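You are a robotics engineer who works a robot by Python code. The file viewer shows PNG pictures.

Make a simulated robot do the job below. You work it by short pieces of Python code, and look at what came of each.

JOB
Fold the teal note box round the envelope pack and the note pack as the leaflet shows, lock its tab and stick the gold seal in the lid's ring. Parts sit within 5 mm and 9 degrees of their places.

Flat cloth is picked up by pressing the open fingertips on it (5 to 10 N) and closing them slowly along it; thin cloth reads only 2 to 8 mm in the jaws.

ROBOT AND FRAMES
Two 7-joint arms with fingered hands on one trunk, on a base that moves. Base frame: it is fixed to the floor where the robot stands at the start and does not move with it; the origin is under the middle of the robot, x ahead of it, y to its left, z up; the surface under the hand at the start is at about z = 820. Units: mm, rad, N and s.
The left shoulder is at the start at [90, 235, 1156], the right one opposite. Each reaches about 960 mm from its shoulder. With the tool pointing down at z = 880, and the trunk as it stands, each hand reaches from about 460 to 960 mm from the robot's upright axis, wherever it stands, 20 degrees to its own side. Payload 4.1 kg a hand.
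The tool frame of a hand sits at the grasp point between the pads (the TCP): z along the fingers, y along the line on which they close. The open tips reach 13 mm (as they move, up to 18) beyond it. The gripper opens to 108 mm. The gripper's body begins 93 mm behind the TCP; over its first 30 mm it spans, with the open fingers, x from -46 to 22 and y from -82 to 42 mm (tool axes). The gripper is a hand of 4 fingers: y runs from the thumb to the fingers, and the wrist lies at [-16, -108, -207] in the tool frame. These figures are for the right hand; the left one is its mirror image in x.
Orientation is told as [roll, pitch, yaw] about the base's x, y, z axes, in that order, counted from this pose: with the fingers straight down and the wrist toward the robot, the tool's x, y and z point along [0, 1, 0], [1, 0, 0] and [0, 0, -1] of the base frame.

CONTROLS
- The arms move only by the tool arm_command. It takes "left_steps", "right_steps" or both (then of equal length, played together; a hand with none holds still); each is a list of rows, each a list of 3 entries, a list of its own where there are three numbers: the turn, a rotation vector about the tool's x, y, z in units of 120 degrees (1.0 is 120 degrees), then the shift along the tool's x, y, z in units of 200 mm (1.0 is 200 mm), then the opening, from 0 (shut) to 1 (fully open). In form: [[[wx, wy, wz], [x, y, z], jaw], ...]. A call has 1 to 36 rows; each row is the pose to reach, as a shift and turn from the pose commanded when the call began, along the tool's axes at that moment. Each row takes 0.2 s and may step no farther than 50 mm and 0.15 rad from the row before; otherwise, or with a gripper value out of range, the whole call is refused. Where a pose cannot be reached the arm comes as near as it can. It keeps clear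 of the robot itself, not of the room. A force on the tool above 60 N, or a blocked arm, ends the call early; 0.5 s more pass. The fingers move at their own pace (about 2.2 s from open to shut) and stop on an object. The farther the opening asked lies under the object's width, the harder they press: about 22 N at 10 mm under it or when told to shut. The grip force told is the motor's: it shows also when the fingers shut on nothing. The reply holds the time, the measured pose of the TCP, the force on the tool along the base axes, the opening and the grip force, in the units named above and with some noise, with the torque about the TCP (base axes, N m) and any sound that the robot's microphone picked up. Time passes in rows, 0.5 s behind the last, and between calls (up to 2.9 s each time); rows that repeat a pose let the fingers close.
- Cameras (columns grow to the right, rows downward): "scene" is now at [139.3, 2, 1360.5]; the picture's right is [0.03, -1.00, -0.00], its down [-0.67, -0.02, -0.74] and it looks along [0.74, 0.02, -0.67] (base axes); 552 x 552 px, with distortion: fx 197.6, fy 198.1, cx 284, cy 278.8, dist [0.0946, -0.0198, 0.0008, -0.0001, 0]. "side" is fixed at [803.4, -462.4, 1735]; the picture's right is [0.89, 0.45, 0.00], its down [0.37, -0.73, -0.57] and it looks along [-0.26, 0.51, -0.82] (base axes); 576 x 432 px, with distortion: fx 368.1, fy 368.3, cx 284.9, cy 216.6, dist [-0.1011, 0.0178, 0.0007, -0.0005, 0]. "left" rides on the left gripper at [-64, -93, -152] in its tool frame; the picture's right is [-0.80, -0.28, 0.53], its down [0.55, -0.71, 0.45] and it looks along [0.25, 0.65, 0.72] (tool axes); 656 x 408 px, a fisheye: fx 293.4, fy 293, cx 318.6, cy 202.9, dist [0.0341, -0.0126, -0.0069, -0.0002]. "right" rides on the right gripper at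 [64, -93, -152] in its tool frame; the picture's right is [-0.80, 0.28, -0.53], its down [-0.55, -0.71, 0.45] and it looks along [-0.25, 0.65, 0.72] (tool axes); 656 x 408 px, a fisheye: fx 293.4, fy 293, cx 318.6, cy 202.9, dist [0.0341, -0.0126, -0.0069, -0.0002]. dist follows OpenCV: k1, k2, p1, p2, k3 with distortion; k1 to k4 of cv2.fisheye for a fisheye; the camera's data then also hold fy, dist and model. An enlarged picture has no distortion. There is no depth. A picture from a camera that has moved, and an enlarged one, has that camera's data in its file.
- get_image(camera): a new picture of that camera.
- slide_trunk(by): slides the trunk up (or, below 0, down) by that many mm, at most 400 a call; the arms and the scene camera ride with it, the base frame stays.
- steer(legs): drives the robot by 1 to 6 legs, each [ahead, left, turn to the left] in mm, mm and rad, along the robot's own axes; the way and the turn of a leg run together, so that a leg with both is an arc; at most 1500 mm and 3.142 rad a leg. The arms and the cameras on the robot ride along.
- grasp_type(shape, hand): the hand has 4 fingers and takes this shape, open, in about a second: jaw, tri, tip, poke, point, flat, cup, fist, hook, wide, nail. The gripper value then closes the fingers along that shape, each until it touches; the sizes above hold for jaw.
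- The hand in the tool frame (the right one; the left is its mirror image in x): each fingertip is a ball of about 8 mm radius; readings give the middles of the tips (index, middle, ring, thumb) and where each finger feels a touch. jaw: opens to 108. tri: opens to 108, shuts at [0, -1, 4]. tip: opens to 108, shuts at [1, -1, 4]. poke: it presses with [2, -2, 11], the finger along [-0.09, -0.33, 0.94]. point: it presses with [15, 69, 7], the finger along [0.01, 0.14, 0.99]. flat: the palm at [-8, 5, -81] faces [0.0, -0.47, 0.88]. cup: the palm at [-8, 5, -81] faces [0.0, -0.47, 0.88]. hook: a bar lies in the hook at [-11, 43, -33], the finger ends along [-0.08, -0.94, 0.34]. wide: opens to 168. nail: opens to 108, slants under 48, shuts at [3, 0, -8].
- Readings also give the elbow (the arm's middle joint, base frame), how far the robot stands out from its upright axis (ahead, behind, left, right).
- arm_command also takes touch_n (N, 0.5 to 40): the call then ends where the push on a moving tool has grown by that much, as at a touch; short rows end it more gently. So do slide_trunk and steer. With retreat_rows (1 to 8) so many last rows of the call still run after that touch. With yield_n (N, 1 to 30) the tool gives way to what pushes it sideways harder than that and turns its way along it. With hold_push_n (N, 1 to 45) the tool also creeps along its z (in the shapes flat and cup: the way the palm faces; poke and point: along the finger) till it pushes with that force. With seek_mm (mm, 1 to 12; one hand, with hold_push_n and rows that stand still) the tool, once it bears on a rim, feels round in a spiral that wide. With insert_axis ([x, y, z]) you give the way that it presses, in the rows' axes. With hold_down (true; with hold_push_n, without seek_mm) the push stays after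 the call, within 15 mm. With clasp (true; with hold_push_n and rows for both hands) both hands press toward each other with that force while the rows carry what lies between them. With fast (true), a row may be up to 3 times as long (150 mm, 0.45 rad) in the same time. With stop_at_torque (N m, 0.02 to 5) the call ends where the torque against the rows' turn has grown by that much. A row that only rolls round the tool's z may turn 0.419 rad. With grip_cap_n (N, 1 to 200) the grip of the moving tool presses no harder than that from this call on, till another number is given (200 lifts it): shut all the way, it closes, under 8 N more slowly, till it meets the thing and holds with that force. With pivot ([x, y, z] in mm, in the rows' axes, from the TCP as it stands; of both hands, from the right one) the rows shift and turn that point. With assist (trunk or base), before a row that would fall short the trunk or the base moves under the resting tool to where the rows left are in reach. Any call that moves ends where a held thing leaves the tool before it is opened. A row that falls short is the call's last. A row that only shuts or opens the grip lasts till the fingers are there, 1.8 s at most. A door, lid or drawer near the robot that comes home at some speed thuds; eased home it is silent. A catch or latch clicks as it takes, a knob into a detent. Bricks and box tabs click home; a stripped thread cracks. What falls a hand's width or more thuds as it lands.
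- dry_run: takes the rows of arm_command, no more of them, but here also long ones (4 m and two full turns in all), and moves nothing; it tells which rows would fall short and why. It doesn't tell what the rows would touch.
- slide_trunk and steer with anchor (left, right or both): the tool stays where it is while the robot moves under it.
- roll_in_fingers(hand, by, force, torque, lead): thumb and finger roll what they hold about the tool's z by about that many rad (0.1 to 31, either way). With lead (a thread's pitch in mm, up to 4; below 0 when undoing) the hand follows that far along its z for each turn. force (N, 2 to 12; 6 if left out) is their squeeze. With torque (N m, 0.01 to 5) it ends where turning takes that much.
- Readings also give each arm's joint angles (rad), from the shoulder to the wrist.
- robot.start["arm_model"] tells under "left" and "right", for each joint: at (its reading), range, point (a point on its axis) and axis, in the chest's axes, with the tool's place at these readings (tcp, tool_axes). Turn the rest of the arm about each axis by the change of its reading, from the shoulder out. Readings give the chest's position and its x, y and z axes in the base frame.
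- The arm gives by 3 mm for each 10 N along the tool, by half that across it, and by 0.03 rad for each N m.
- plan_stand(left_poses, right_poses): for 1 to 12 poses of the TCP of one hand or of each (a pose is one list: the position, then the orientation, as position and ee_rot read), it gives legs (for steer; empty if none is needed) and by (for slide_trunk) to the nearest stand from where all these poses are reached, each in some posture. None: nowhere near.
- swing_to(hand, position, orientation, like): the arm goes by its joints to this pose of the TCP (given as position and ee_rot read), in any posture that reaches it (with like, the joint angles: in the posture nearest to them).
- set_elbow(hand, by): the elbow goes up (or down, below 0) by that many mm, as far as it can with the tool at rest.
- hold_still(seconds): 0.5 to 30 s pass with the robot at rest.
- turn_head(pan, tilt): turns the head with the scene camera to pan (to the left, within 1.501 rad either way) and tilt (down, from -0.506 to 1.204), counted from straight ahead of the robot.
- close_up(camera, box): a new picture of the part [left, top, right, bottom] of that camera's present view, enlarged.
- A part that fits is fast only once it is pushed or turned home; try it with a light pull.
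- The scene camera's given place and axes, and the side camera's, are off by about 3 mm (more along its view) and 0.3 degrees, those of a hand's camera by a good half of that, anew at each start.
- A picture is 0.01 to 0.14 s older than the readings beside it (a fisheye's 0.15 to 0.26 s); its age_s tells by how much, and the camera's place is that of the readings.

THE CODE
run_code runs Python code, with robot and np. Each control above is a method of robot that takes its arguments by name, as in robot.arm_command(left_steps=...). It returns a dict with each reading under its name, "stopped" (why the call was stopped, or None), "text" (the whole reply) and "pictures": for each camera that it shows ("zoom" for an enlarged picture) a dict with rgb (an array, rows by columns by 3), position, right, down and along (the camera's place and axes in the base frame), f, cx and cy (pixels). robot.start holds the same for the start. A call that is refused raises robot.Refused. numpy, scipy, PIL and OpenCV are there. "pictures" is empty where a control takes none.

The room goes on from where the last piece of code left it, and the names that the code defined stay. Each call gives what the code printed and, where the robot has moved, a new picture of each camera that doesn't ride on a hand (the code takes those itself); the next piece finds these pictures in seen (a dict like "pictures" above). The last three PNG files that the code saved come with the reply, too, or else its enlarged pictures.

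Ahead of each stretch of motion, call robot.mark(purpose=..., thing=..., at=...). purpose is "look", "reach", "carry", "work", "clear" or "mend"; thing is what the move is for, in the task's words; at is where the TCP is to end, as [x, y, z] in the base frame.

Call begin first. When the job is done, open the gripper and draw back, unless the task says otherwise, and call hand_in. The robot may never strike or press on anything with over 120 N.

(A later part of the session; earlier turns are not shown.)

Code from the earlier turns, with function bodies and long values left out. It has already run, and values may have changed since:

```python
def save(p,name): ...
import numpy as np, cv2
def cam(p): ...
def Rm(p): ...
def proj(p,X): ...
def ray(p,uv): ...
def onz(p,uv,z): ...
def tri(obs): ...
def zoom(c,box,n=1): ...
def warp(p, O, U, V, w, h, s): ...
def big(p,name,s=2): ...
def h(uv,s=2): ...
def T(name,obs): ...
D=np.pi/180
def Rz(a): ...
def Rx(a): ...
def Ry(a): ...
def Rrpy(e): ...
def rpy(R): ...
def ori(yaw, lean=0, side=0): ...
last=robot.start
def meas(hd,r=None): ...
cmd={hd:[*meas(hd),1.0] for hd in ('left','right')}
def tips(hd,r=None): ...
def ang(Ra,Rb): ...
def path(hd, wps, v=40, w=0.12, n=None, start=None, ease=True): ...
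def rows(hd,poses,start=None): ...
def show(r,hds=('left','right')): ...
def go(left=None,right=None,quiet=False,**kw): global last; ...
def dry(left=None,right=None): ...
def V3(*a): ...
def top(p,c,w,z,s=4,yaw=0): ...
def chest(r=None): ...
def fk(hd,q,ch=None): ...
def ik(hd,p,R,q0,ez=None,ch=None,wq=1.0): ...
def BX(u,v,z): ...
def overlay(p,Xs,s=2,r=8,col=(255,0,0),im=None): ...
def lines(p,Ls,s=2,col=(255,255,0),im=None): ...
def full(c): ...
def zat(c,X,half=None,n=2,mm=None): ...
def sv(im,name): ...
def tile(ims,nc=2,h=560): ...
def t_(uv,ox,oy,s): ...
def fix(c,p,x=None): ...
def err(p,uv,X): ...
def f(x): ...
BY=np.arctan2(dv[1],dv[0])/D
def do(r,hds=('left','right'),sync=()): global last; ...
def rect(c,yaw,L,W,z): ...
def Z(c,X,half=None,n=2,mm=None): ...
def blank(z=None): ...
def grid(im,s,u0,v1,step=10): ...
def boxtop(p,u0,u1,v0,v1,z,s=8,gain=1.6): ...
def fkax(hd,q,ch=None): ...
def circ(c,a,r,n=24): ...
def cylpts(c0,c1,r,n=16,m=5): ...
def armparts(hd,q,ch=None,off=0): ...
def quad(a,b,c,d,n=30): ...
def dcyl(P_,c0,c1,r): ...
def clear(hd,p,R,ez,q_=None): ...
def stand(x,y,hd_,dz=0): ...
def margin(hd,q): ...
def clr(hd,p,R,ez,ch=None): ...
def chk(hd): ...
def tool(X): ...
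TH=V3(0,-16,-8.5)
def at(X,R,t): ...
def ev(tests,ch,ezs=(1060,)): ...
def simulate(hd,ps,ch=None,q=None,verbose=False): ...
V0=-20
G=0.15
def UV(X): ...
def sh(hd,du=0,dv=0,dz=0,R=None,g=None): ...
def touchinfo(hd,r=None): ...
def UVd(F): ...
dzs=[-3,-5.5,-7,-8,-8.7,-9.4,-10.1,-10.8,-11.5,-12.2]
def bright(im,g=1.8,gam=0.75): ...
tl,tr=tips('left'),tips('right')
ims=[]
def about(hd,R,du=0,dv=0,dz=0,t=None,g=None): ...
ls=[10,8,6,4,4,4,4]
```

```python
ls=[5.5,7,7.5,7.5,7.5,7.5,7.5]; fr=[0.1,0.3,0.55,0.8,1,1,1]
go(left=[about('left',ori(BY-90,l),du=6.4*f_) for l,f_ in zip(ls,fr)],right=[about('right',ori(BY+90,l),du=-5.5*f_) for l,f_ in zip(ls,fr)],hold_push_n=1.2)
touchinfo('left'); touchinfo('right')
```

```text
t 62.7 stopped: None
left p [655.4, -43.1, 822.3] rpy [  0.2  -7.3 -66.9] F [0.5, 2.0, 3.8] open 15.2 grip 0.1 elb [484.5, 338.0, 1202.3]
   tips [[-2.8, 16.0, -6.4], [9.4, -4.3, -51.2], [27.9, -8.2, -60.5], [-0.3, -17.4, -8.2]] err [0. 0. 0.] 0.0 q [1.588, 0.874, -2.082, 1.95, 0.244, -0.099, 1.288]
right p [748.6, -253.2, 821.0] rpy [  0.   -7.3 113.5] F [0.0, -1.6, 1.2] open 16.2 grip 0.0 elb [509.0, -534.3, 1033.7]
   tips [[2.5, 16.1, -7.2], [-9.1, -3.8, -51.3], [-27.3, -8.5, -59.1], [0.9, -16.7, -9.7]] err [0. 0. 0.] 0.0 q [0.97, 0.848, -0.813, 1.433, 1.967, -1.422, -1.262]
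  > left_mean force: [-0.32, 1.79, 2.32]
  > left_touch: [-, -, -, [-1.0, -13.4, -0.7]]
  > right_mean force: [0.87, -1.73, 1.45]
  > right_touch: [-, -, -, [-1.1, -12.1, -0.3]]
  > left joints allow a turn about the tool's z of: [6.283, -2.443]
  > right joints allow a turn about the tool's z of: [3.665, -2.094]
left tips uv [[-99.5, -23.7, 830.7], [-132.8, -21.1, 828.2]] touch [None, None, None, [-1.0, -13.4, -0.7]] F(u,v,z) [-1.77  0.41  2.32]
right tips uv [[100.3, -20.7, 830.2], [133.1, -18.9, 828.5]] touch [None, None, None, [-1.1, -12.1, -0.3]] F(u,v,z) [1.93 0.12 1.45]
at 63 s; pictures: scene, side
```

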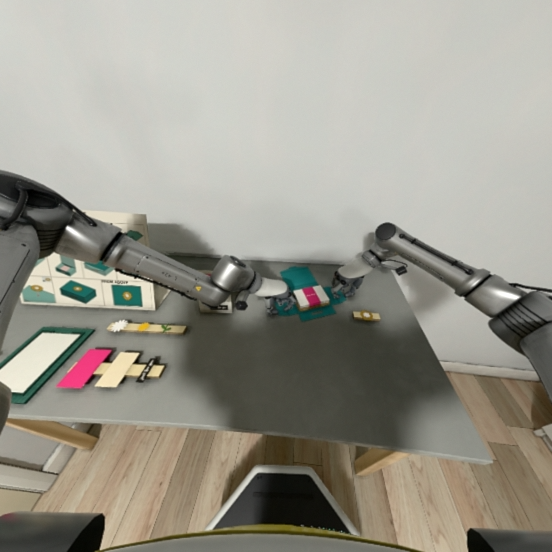

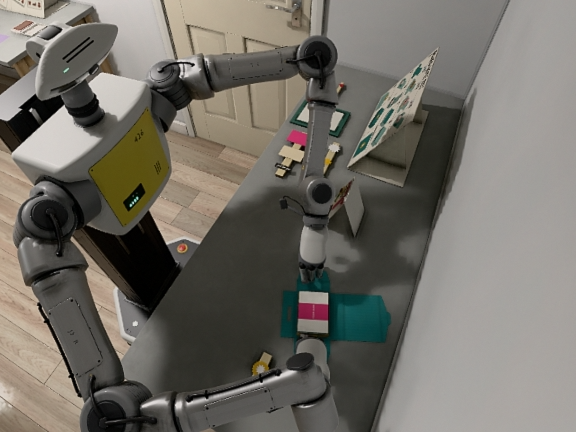

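```python
def look(name='a.png',n=4):
    tl,tr=tips('left'),tips('right'); ims=[]
    for c,X,hf in (('scene',tl[3],20),('scene',tr[3],20),('left',tl[3],55),('right',tr[3],55)):
        z=Z(c,X,hf,n); z['rgb']=bright(z['rgb'],1.3,0.85); ims.append(lines(z,blank(),2,(255,0,0)))
    sv(tile(ims,2,700),name)
look('a.png')
ds=[0.6,1.2,1.8,2.4,3.0,3.0,3.0]
go(left=[sh('left',du=d,dz=0.1*d) for d in ds],right=[sh('right',du=-d) for d in ds],touch_n=4)
touchinfo('left'); touchinfo('right')
look('b.png')
```

```text
t 64.3 stopped: stopped in row 5 (left hand): the force on the tool changed by as much as was asked; the commanded pose now lies on the row's line, as far along as the tool got
left p [657.4, -44.2, 822.9] rpy [  0.1  -7.3 -66.9] F [-1.8, 4.7, 2.6] open 17.1 grip 0.1 elb [484.5, 338.0, 1202.3]
   tips [[-2.8, 16.0, -6.4], [9.4, -4.3, -51.2], [27.9, -8.2, -60.5], [-0.8, -18.0, -9.2]] err [0. 0. 0.] 0.0 q [1.587, 0.873, -2.082, 1.948, 0.246, -0.099, 1.288]
right p [748.6, -253.2, 821.1] rpy [  0.   -7.3 113.4] F [2.1, -2.6, 0.3] open 16.6 grip 0.1 elb [509.0, -534.3, 1033.7]
   tips [[2.5, 16.1, -7.2], [-9.1, -3.8, -51.3], [-27.3, -8.5, -59.1], [1.2, -18.1, -8.2]] err [0. 0. 0.] 0.0 q [0.969, 0.848, -0.812, 1.435, 1.967, -1.422, -1.26]
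  > left_touch: [-, -, -, [0.5, -12.9, -0.4]]
  > right_touch: [-, -, -, [-4.3, -12.3, -0.9]]
  > left joints allow a turn about the tool's z of: [6.283, -2.443]
  > right joints allow a turn about the tool's z of: [3.665, -2.094]
  > stopped in row 5 (left hand): the force on the tool changed by as much as was asked; the commanded pose now lies on the row's line, as far along as the tool got
left tips uv [[-97.7, -22.3, 831.3], [-131.8, -20.2, 829.7]] touch [None, None, None, [0.5, -12.9, -0.4]] F(u,v,z) [-5.03  0.2   2.6 ]
right tips uv [[100.3, -20.6, 830.3], [134.3, -19.3, 826.9]] touch [None, None, None, [-4.3, -12.3, -0.9]] F(u,v,z) [3.22 0.9  0.3 ]
at 64 s; pictures: scene, side, a.png, b.png
```

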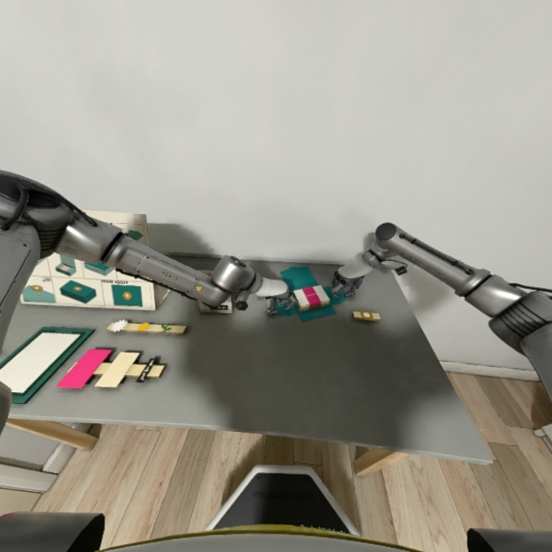

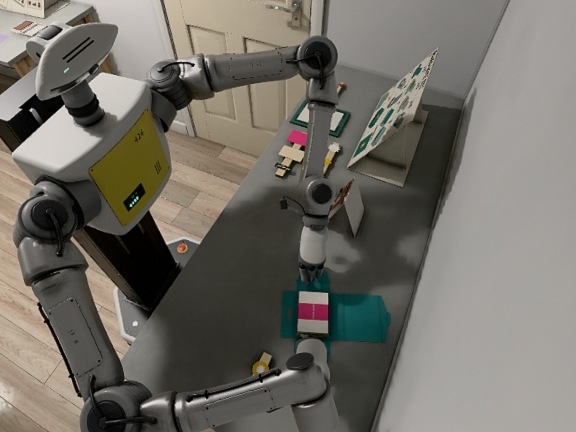

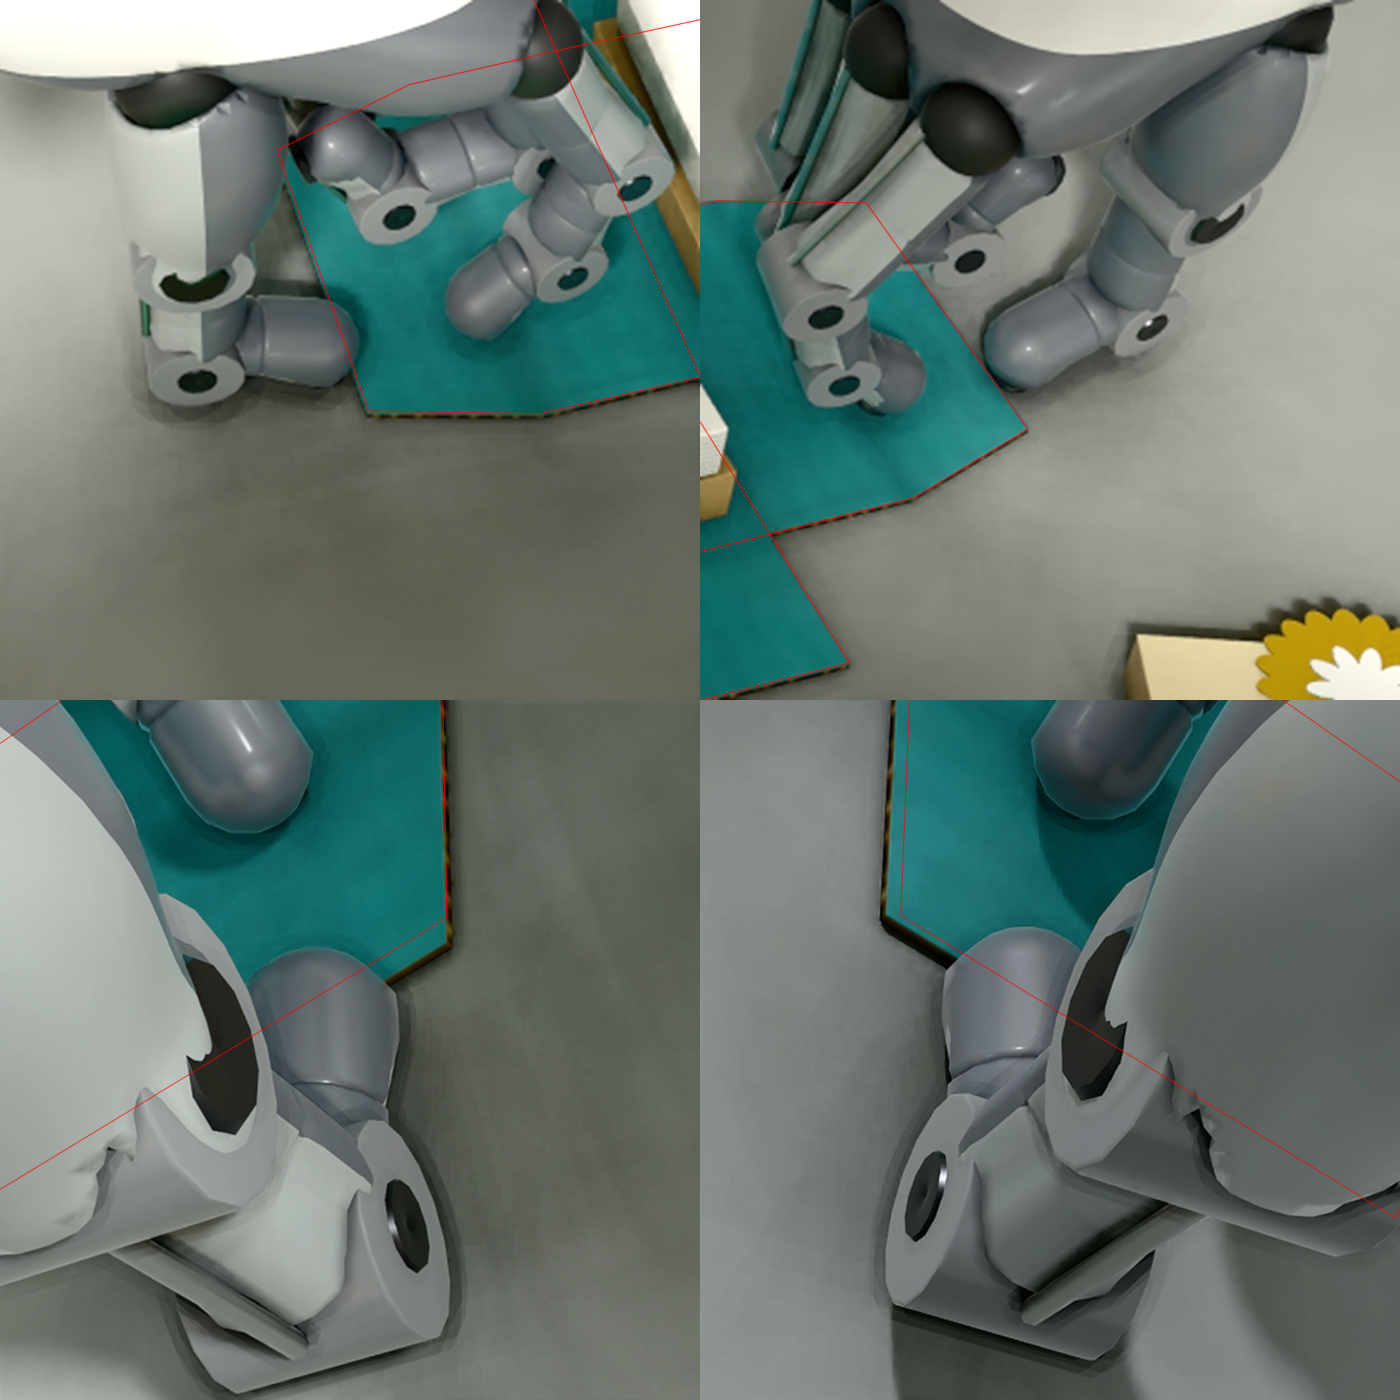

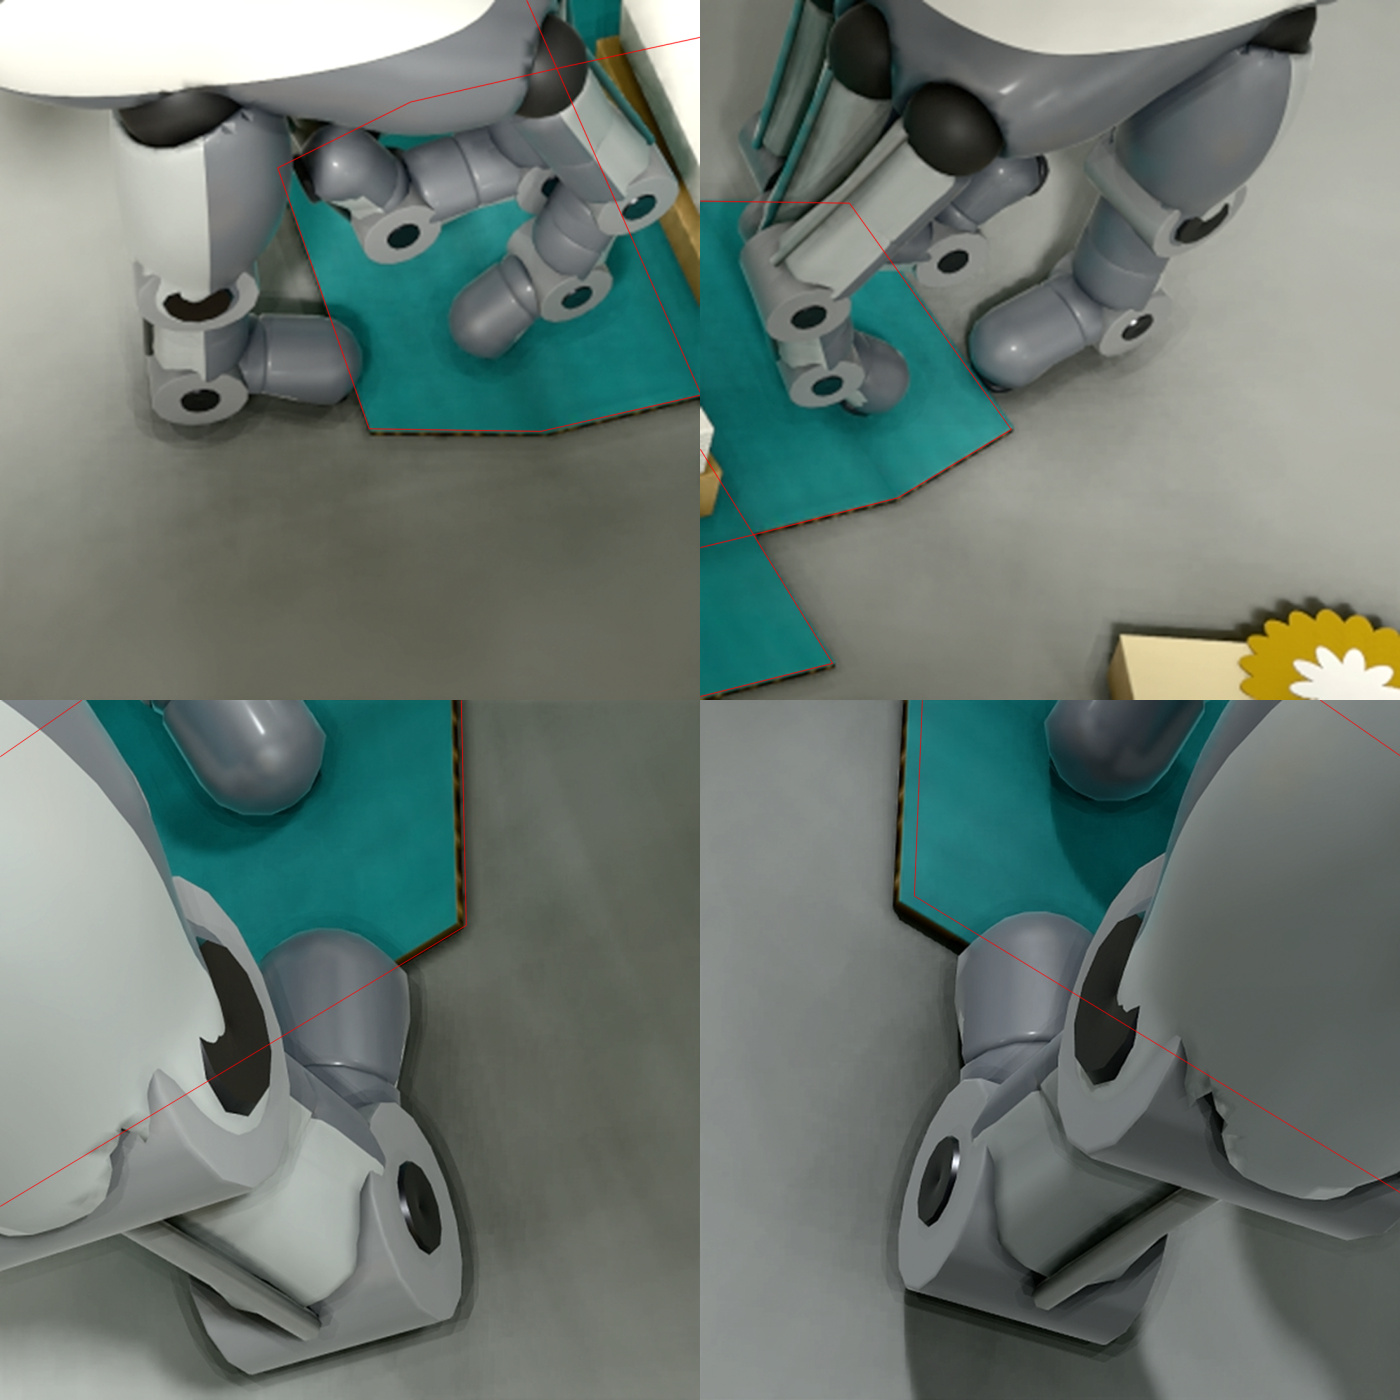

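```python
robot.mark(purpose='work',thing='side walls of the note box',at=BX(100,V0,850).tolist())
ths=np.array([2,5,9,13,17,21,24]); rr=63.5-1.5*ths/24
du=63.5-rr*np.cos(ths*D); dz=rr*np.sin(ths*D); print(du,dz)
go(left=[sh('left',du=a,dz=b) for a,b in zip(du,dz)],right=[sh('right',du=-a,dz=b) for a,b in zip(du,dz)])
touchinfo('left'); touchinfo('right')
look('a.png')
z=Z('scene',BX(0,0,840),52); sv(lines(z,blank(),2,(255,0,0)),'b.png')
```

```text
[0.16 0.55 1.34 2.42 3.79 5.44 6.86] [ 2.21  5.51  9.85 14.1  18.25 22.29 25.22]
t 66.2 stopped: None
left p [659.7, -50.3, 847.4] rpy [  0.2  -7.3 -66.9] F [-0.2, -0.5, 0.8] open 15.1 grip 0.1 elb [486.8, 329.8, 1228.5]
   tips [[-2.8, 16.0, -6.4], [9.4, -4.3, -51.2], [27.9, -8.2, -60.5], [-0.5, -15.3, -8.8]] err [-0.4  0.2 -0.7] 0.12 q [1.658, 0.873, -2.103, 1.967, 0.281, -0.087, 1.306]
right p [744.8, -246.3, 847.3] rpy [  0.   -7.3 113.4] F [0.7, -0.5, -0.2] open 15.0 grip 0.0 elb [511.5, -536.2, 1044.5]
   tips [[2.5, 16.1, -7.2], [-9.1, -3.8, -51.3], [-27.3, -8.5, -59.1], [1.1, -14.7, -9.0]] err [-1.1  0.6  1. ] 0.0 q [0.991, 0.864, -0.798, 1.477, 1.979, -1.431, -1.206]
  > left joints allow a turn about the tool's z of: [6.283, -2.443]
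  > right joints allow a turn about the tool's z of: [3.665, -2.094]
left tips uv [[-91.2, -22.6, 855.8], [-122.5, -20.2, 854.2]] touch None F(u,v,z) [ 0.38 -0.38  0.8 ]
right tips uv [[92.4, -21.4, 856.5], [123.2, -19.9, 854.3]] touch None F(u,v,z) [ 0.74  0.45 -0.2 ]
at 66 s; pictures: scene, side, a.png, b.png
```

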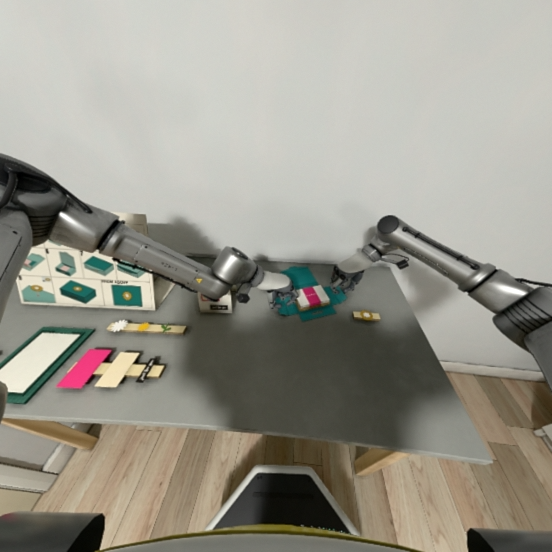

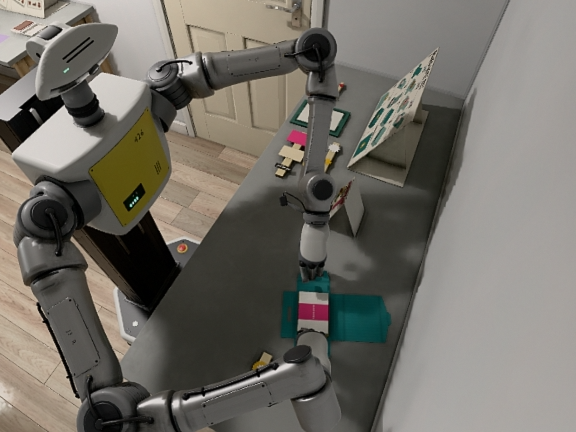

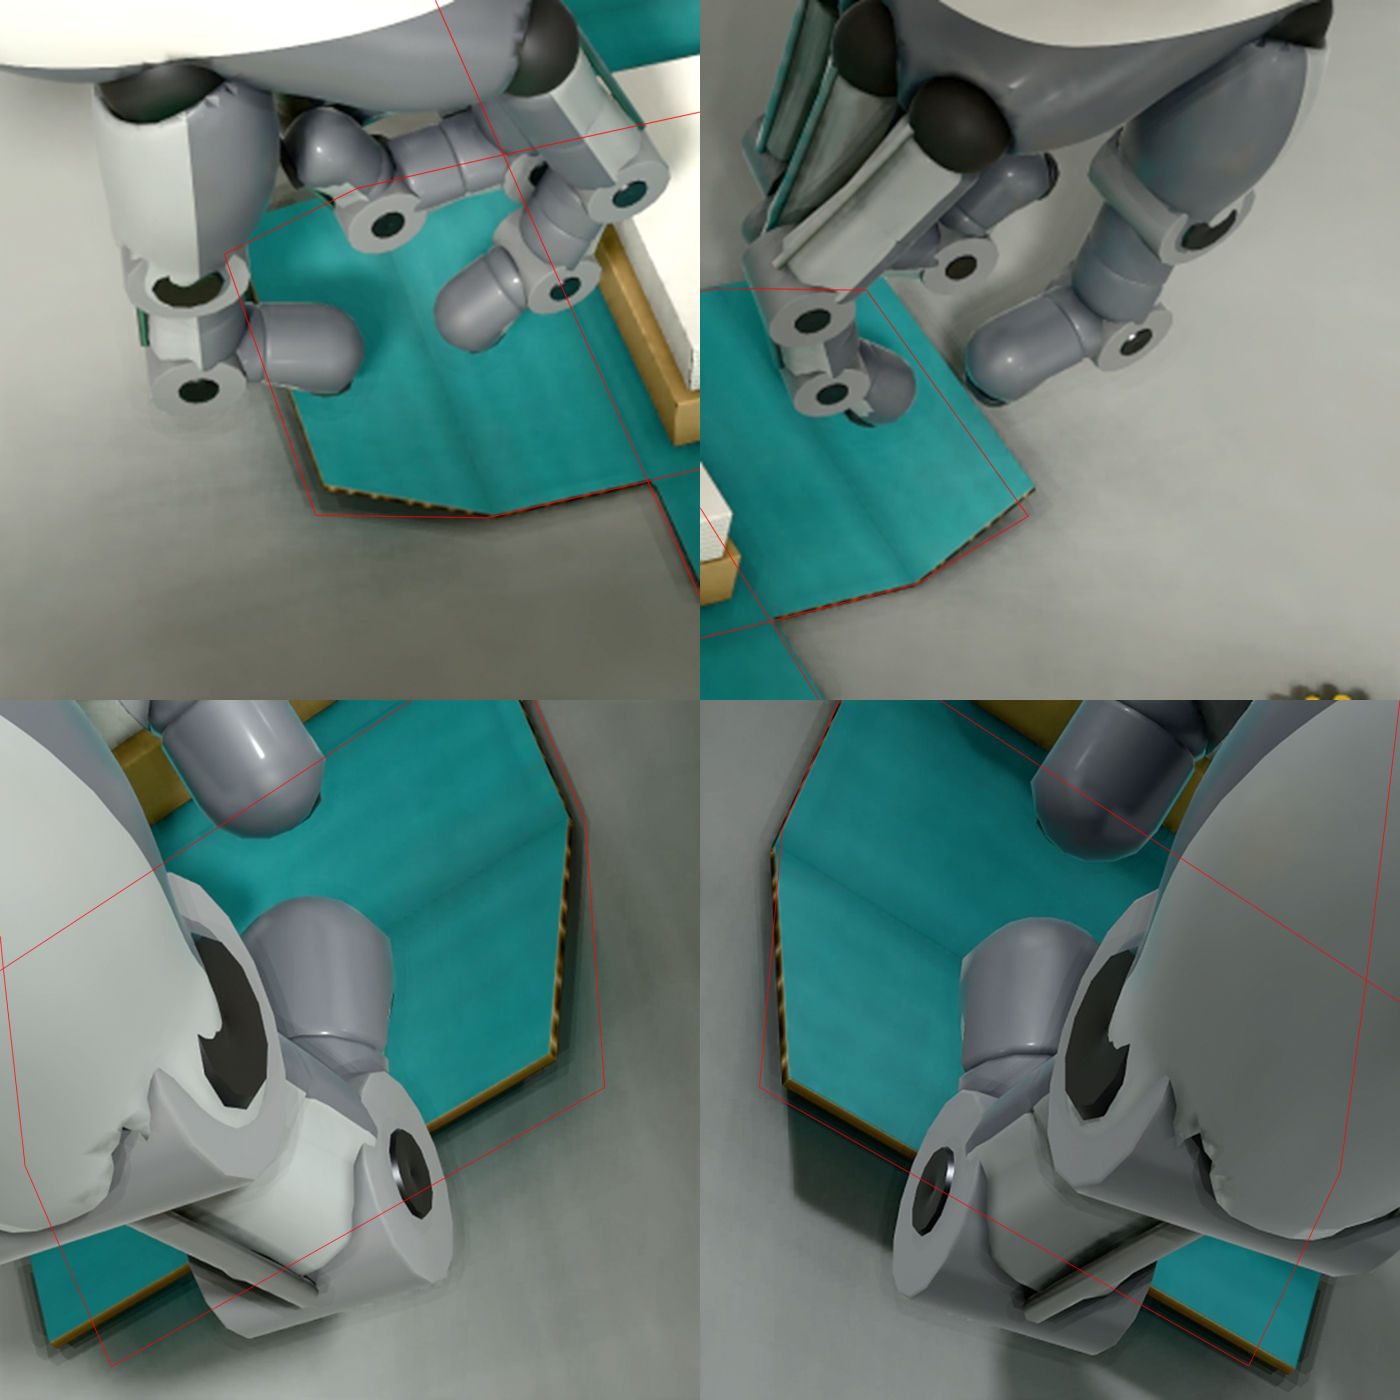

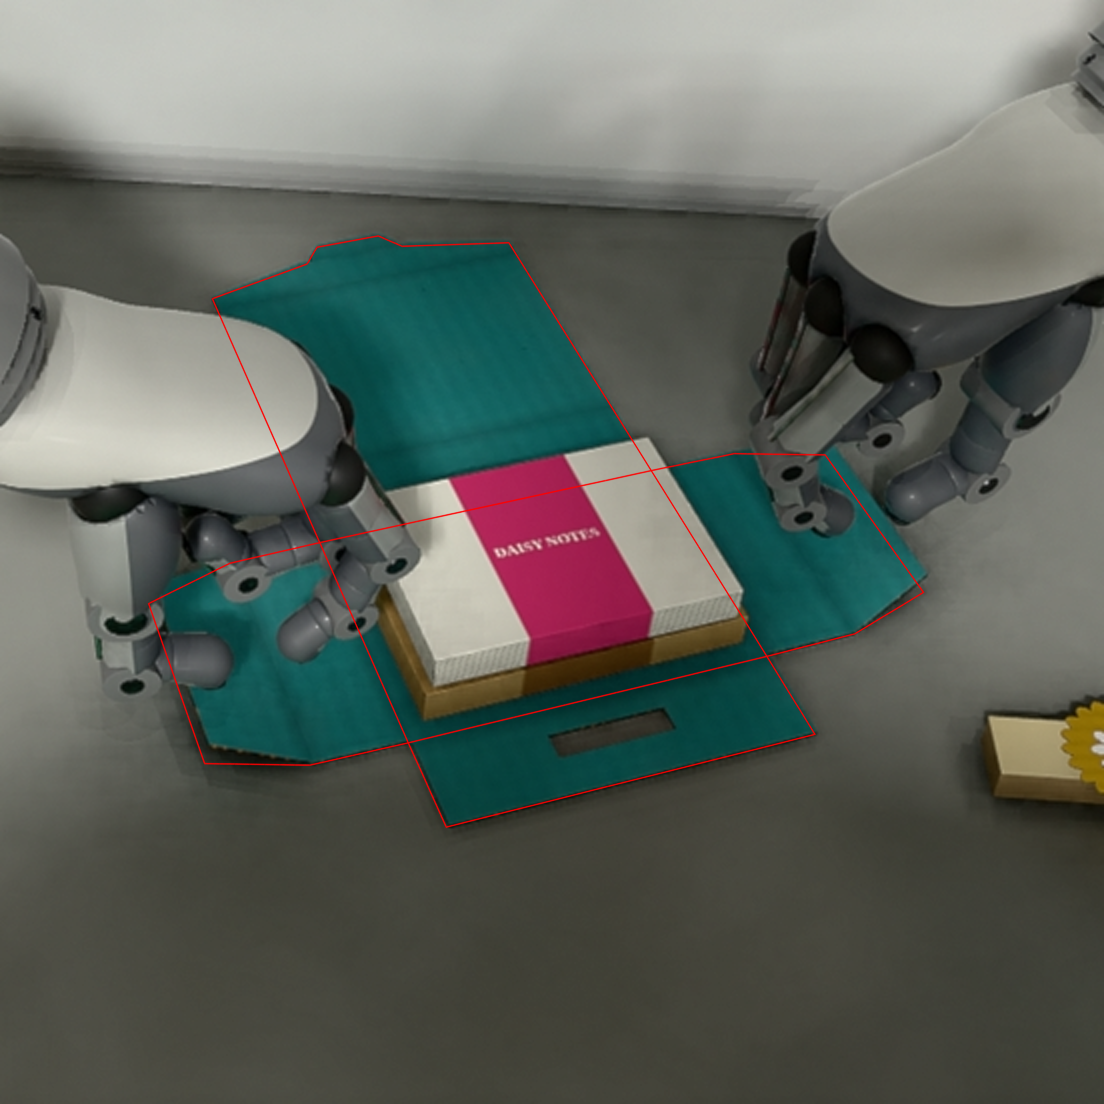

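```python
ZB=820.9
ANG=dict(L=0,Lf=0,R=0,Rf=0,F=0,B=0,lid=0,lip=0,tab=0)
def model(A=None,bx=None):
    A={**ANG,**(A or {})}; bx=bx or BX; M={}
    def chain(s0,Ls,angs):
        o=[np.array([s0,0.])]; a=0
        for L,t in zip(Ls,angs): a+=t*D; o.append(o[-1]+L*np.array([np.cos(a),np.sin(a)]))
        return o
    M['base']=[bx(u,v,ZB) for u,v in ((-62.2,-45),(62.2,-45),(62.2,45),(-62.2,45))]
    for k,sg in (('L',-1),('R',1)):
        o=chain(62.2,(32.3,31.2),(A[k],A[k+'f'])); f=lambda i,v: bx(sg*o[i][0],v,ZB+o[i][1])
        M[k]=[f(0,-45),f(1,-44.5),f(1,44.5),f(0,45)]; M[k+'f']=[f(1,-44.5),f(2,-34.6),f(2,34.6),f(1,44.5)]
    d=np.array([np.cos(A['F']*D),np.sin(A['F']*D)]); f=lambda s,u: bx(u,-45-s*d[0],ZB+s*d[1])
    M['F']=[f(0,-62),f(33.4,-62),f(33.4,62),f(0,62)]; M['slot']=[f(10.5,-20),f(19.4,-20),f(19.4,20),f(10.5,20)]
    o=chain(45,(34.6,94.3,17.4,8.9),(A['B'],A['lid'],A['lip'],A['tab']))
    f=lambda i,u,t=0: bx(u,*( (o[i]+(o[min(i+1,4)]-o[i])*t)+[0,ZB]))
    M['B']=[f(0,-62),f(1,-62),f(1,62),f(0,62)]; M['lid']=[f(1,-62),f(2,-62),f(2,62),f(1,62)]
    M['lip']=[f(2,-62),f(2,-62,0.41),f(3,-23.5),f(3,23.5),f(2,62,0.41),f(2,62)]
    M['tab']=[f(3,-18),f(3,-18,0.3),f(4,-12.8),f(4,12.8),f(3,18,0.3),f(3,18)]
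    return {k:np.array(v) for k,v in M.items()}
def mlines(A=None,keys=None,bx=None): return [np.r_[v,v[:1]] for k,v in model(A,bx).items() if keys is None or k in keys]
z=Z('scene',BX(0,0,840),52)
for k,uv in (('Lf',(211,743)),('Rf',(928,574))):
    a=np.arange(0,40,.2); e=[np.linalg.norm(proj(z,model({k:t})[k][1])-h(uv)) for t in a]; print(k,a[np.argmin(e)],min(e)); ANG[k]=a[np.argmin(e)]
def look(name='a.png',n=3,hf=20,A=None):
    tl,tr=tips('left'),tips('right'); ims=[]
    for c,X,hf in (('scene',tl[3],hf),('scene',tr[3],hf),('left',tl[3],80),('right',tr[3],80)):
        z=Z(c,X,hf,n); z['rgb']=bright(z['rgb'],1.3,0.85); ims.append(lines(z,mlines(A),2,(255,0,0)))
    sv(tile(ims,2,700),name)
look('a.png')
```

```text
Lf 18.400000000000002 1.233525053140931
Rf 17.0 1.406341034272488
at 66 s; pictures: a.png
```

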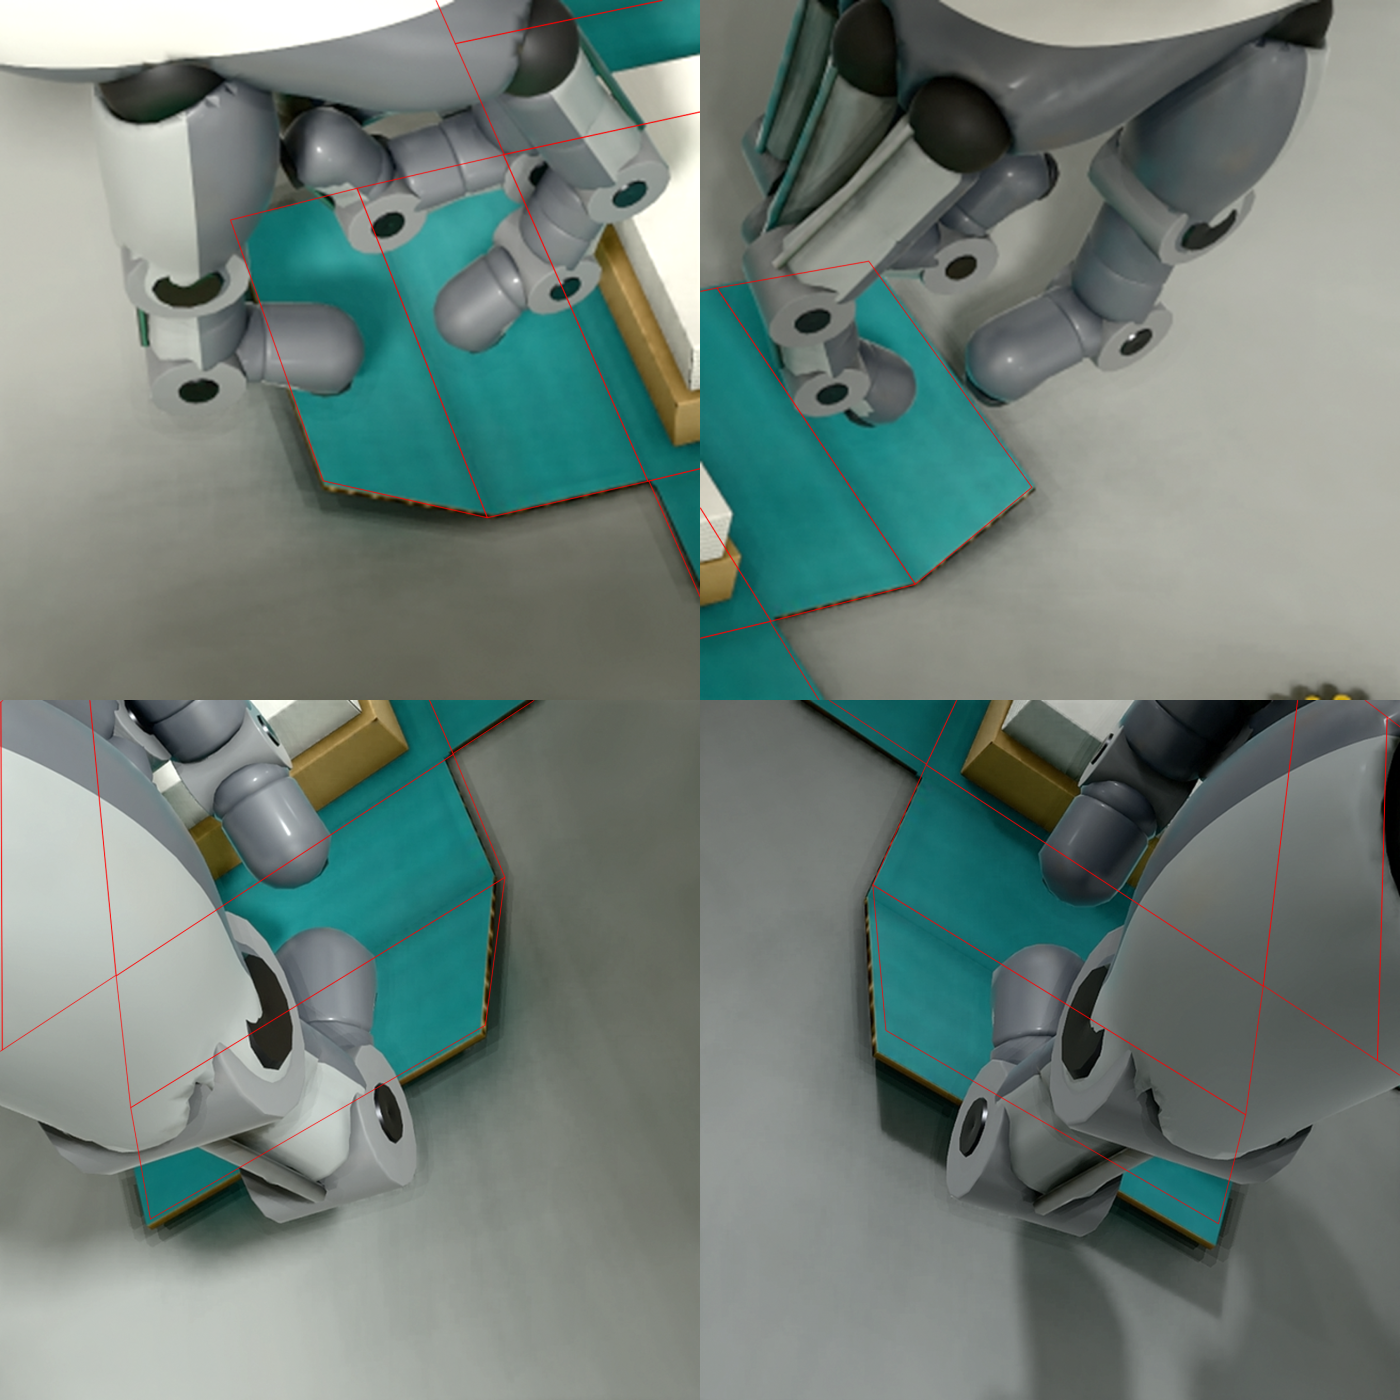

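```python
TH=V3(0,-15.8,-8.7)
def thumb(hd,u,z,lean,v=V0,g=None,yaw=0):
    sg=1 if hd=='right' else -1; R=ori(BY+sg*(90+yaw),lean)
    return (at(BX(sg*u,v,ZB+z),R,TH),R,G if g is None else g)
def tipc(th,be,s=31.2,off=1.5):
    a=(th+be)*D; return np.array([62.2+32.3*np.cos(th*D)+s*np.cos(a)+off*np.sin(a),32.3*np.sin(th*D)+s*np.sin(a)-off*np.cos(a)])
def resync(hd):
    cmd[hd][0],cmd[hd][1]=meas(hd)
seq=[(129,32,8.5),(135,25,10),(136.5,16,11.5),(135.5,10,12),(133.5,8.4,12),(131.8,8.2,12)]
for th,be,ln in ((0,24,12.5),(0,32,13),(4,37,14),(10,39,15.5),(17,41,17),(24,43,18.5),(30,45,20),(33,46,20.5)):
    ga=(3+ln-12)*D; c=tipc(th,be)+6.5*np.array([np.cos(ga),-np.sin(ga)]); seq.append((c[0],c[1],ln))
print(np.array(seq).round(1))
pl_=[thumb('left',*s_) for s_ in seq]; pr_=[thumb('right',*s_) for s_ in seq]
for hd in ('left','right'): resync(hd)
simulate('left',pl_); simulate('right',pr_)
go(left=pl_[:6]+[pl_[5]],right=pr_[:6]+[pr_[5]],touch_n=4)
touchinfo('left'); touchinfo('right')
look('a.png')
```

```text
[[129.   32.    8.5]
 [135.   25.   10. ]
 [136.5  16.   11.5]
 [135.5  10.   12. ]
 [133.5   8.4  12. ]
 [131.8   8.2  12. ]
 [130.1  10.9  12.5]
 [128.2  14.8  13. ]
 [125.4  21.   14. ]
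 [122.1  27.4  15.5]
 [117.3  34.2  17. ]
 [111.7  40.2  18.5]
 [106.1  44.7  20. ]
 [103.1  46.6  20.5]]
left 14 rows; min card,leaf,low,wall,margin,-err [ 42.16 177.27  66.97 235.95   0.49  -0.  ] end [ 50. 177.  98. 236.] [ 1.37  0.94 -1.79  1.94  0.15 -0.07  1.25] [ 463.  374. 1145.]
right 14 rows; min card,leaf,low,wall,margin,-err [368.35 606.45  67.07  56.12   0.54  -0.  ] end [368. 606. 103.  59.] [ 0.95  0.83 -0.7   1.38  2.15 -1.46 -1.28] [ 511. -532. 1027.]
t 68.2 stopped: None
left p [655.9, -42.7, 822.7] rpy [  0.1 -12.  -67. ] F [0.5, 0.9, 0.8] open 16.5 grip 0.0 elb [469.4, 362.0, 1170.6]
   tips [[-2.8, 16.0, -6.4], [9.4, -4.3, -51.2], [27.9, -8.2, -60.5], [-0.8, -17.1, -9.0]] err [-0.3  0.1 -1.2] 0.22 q [1.464, 0.927, -1.965, 1.953, 0.192, -0.093, 1.244]
right p [746.8, -254.3, 822.9] rpy [ -0.2 -11.9 113.2] F [1.4, -0.7, 0.7] open 16.0 grip 0.1 elb [508.0, -536.7, 1026.0]
   tips [[2.5, 16.1, -7.2], [-9.1, -3.8, -51.3], [-27.3, -8.5, -59.1], [1.1, -16.0, -9.1]] err [ 0.2 -1.1 -1. ] 0.25 q [0.944, 0.838, -0.764, 1.391, 2.019, -1.445, -1.3]
  > left_touch: [-, -, -, [-2.0, -13.9, -4.3]]
  > right_touch: [-, -, -, [1.6, -14.5, -4.2]]
  > left joints allow a turn about the tool's z of: [6.283, -2.443]
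  > right joints allow a turn about the tool's z of: [3.84, -1.92]
left tips uv [[-100.4, -23.1, 832.3], [-133.3, -21.0, 827.9]] touch [None, None, None, [-2.0, -13.9, -4.3]] F(u,v,z) [-0.63  0.81  0.8 ]
right tips uv [[101.3, -22.7, 833.2], [133.1, -21.3, 828.5]] touch [None, None, None, [1.6, -14.5, -4.2]] F(u,v,z) [1.2  1.01 0.7 ]
at 68 s; pictures: scene, side, a.png
```

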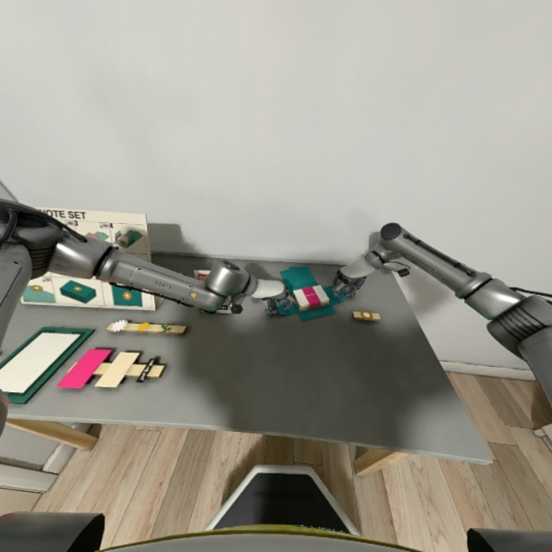

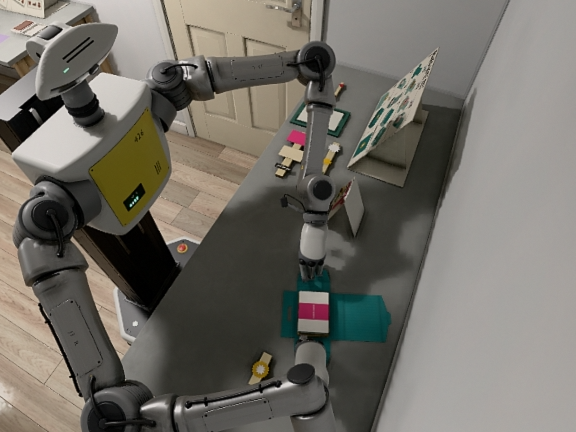

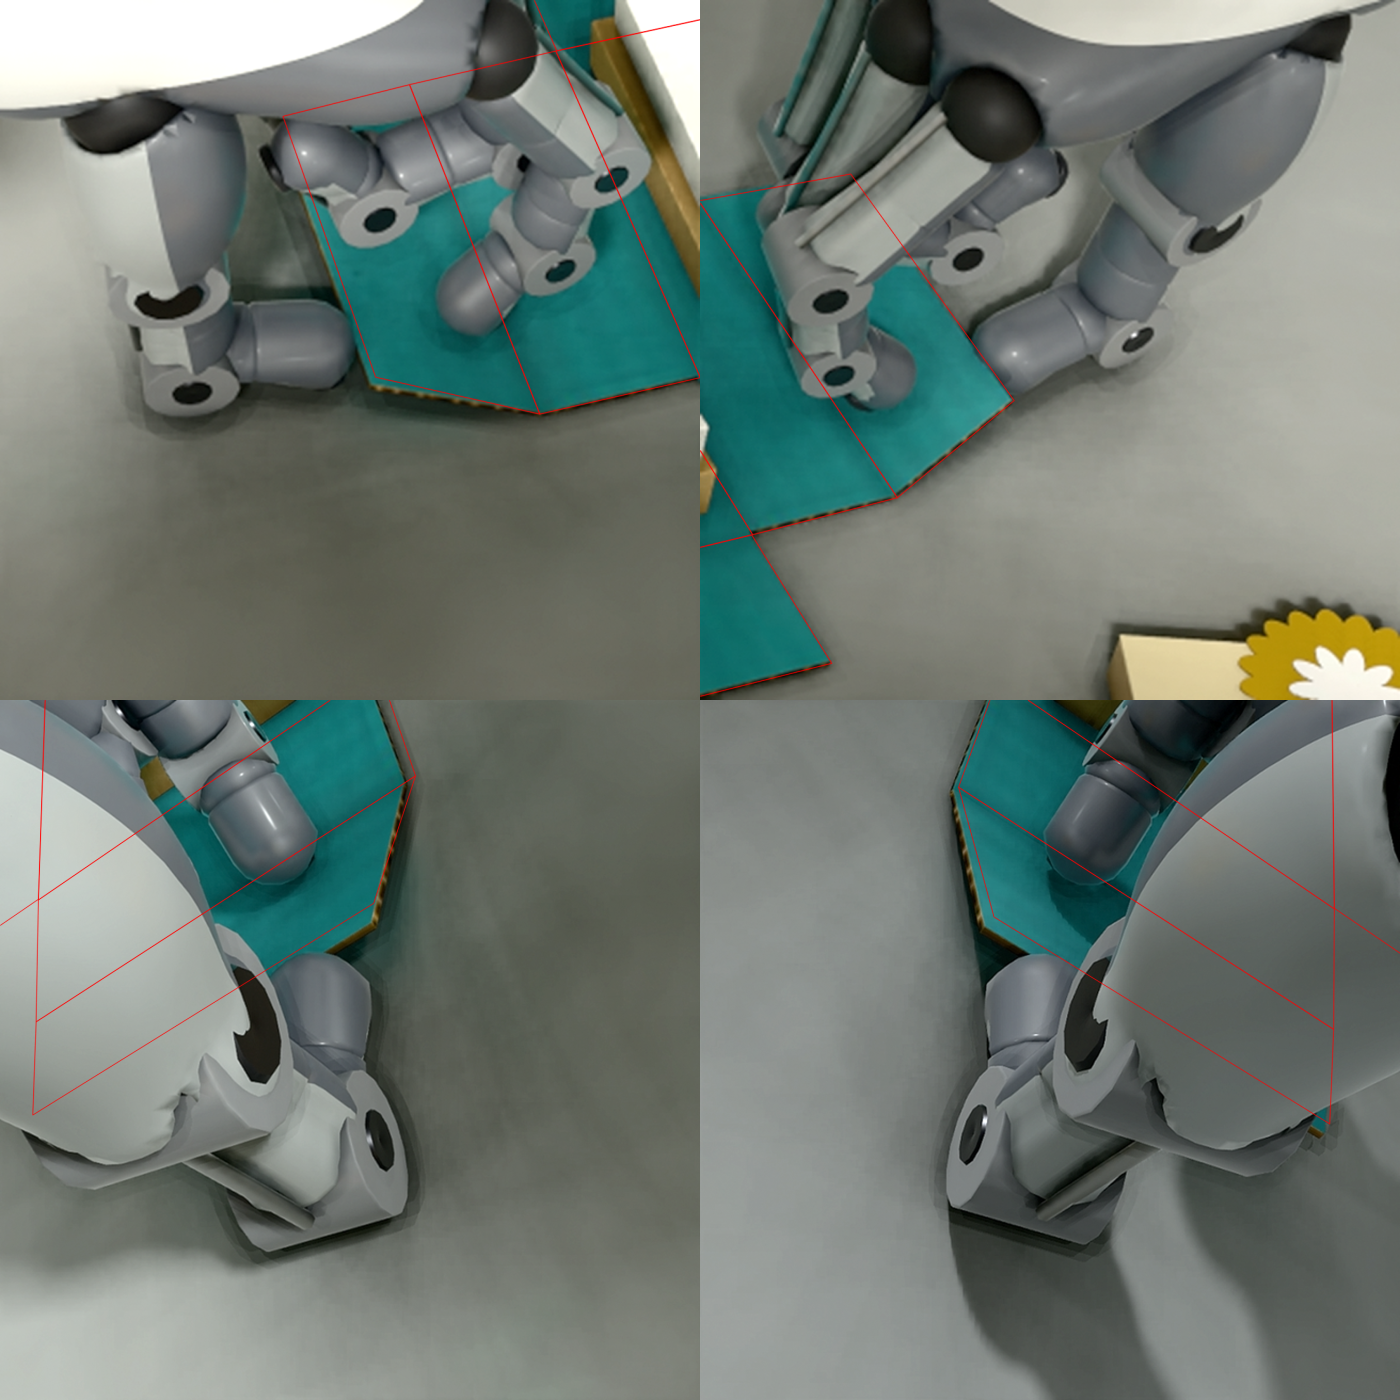

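```python
sq=[(a+0.6,b,c) for a,b,c in seq[6:]]
go(left=[thumb('left',*s_) for s_ in sq],right=[thumb('right',*s_) for s_ in sq])
touchinfo('left'); touchinfo('right')
look('a.png',A=dict(L=33,Lf=46,R=33,Rf=46))
z=Z('scene',BX(0,0,840),52); big(z,'b.png')
```

```text
t 70.3 stopped: None
left p [666.8, -69.2, 864.3] rpy [ -0.2 -20.4 -66.8] F [-0.4, 1.3, 0.4] open 15.2 grip 0.1 elb [461.3, 377.8, 1146.1]
   tips [[-2.8, 16.0, -6.4], [9.4, -4.3, -51.2], [27.9, -8.2, -60.5], [-0.4, -15.7, -9.0]] err [-0.7 -0.1 -0.6] 0.22 q [1.365, 0.944, -1.785, 1.958, 0.162, -0.084, 1.236]
right p [735.6, -226.6, 864.3] rpy [  0.  -20.6 113.1] F [0.8, -0.6, -0.1] open 15.1 grip 0.0 elb [506.3, -534.9, 1025.9]
   tips [[2.5, 16.1, -7.2], [-9.1, -3.8, -51.3], [-27.3, -8.5, -59.1], [0.9, -15.5, -8.3]] err [ 0.4  0.3 -0.6] 0.19 q [0.942, 0.833, -0.7, 1.398, 2.147, -1.454, -1.278]
  > left_touch: [-, -, -, [-1.3, -7.4, -7.5]]
  > right_touch: [-, -, -, [1.4, -7.4, -8.1]]
  > left joints allow a turn about the tool's z of: [5.236, -2.443]
  > right joints allow a turn about the tool's z of: [3.84, -1.92]
left tips uv [[-73.3, -23.5, 875.9], [-103.9, -21.0, 867.3]] touch [None, None, None, [-1.3, -7.4, -7.5]] F(u,v,z) [-1.35  0.15  0.4 ]
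right tips uv [[73.2, -22.0, 876.7], [103.2, -20.5, 866.6]] touch [None, None, None, [1.4, -7.4, -8.1]] F(u,v,z) [ 0.87  0.5  -0.1 ]
at 70 s; pictures: scene, side, a.png, b.png
```

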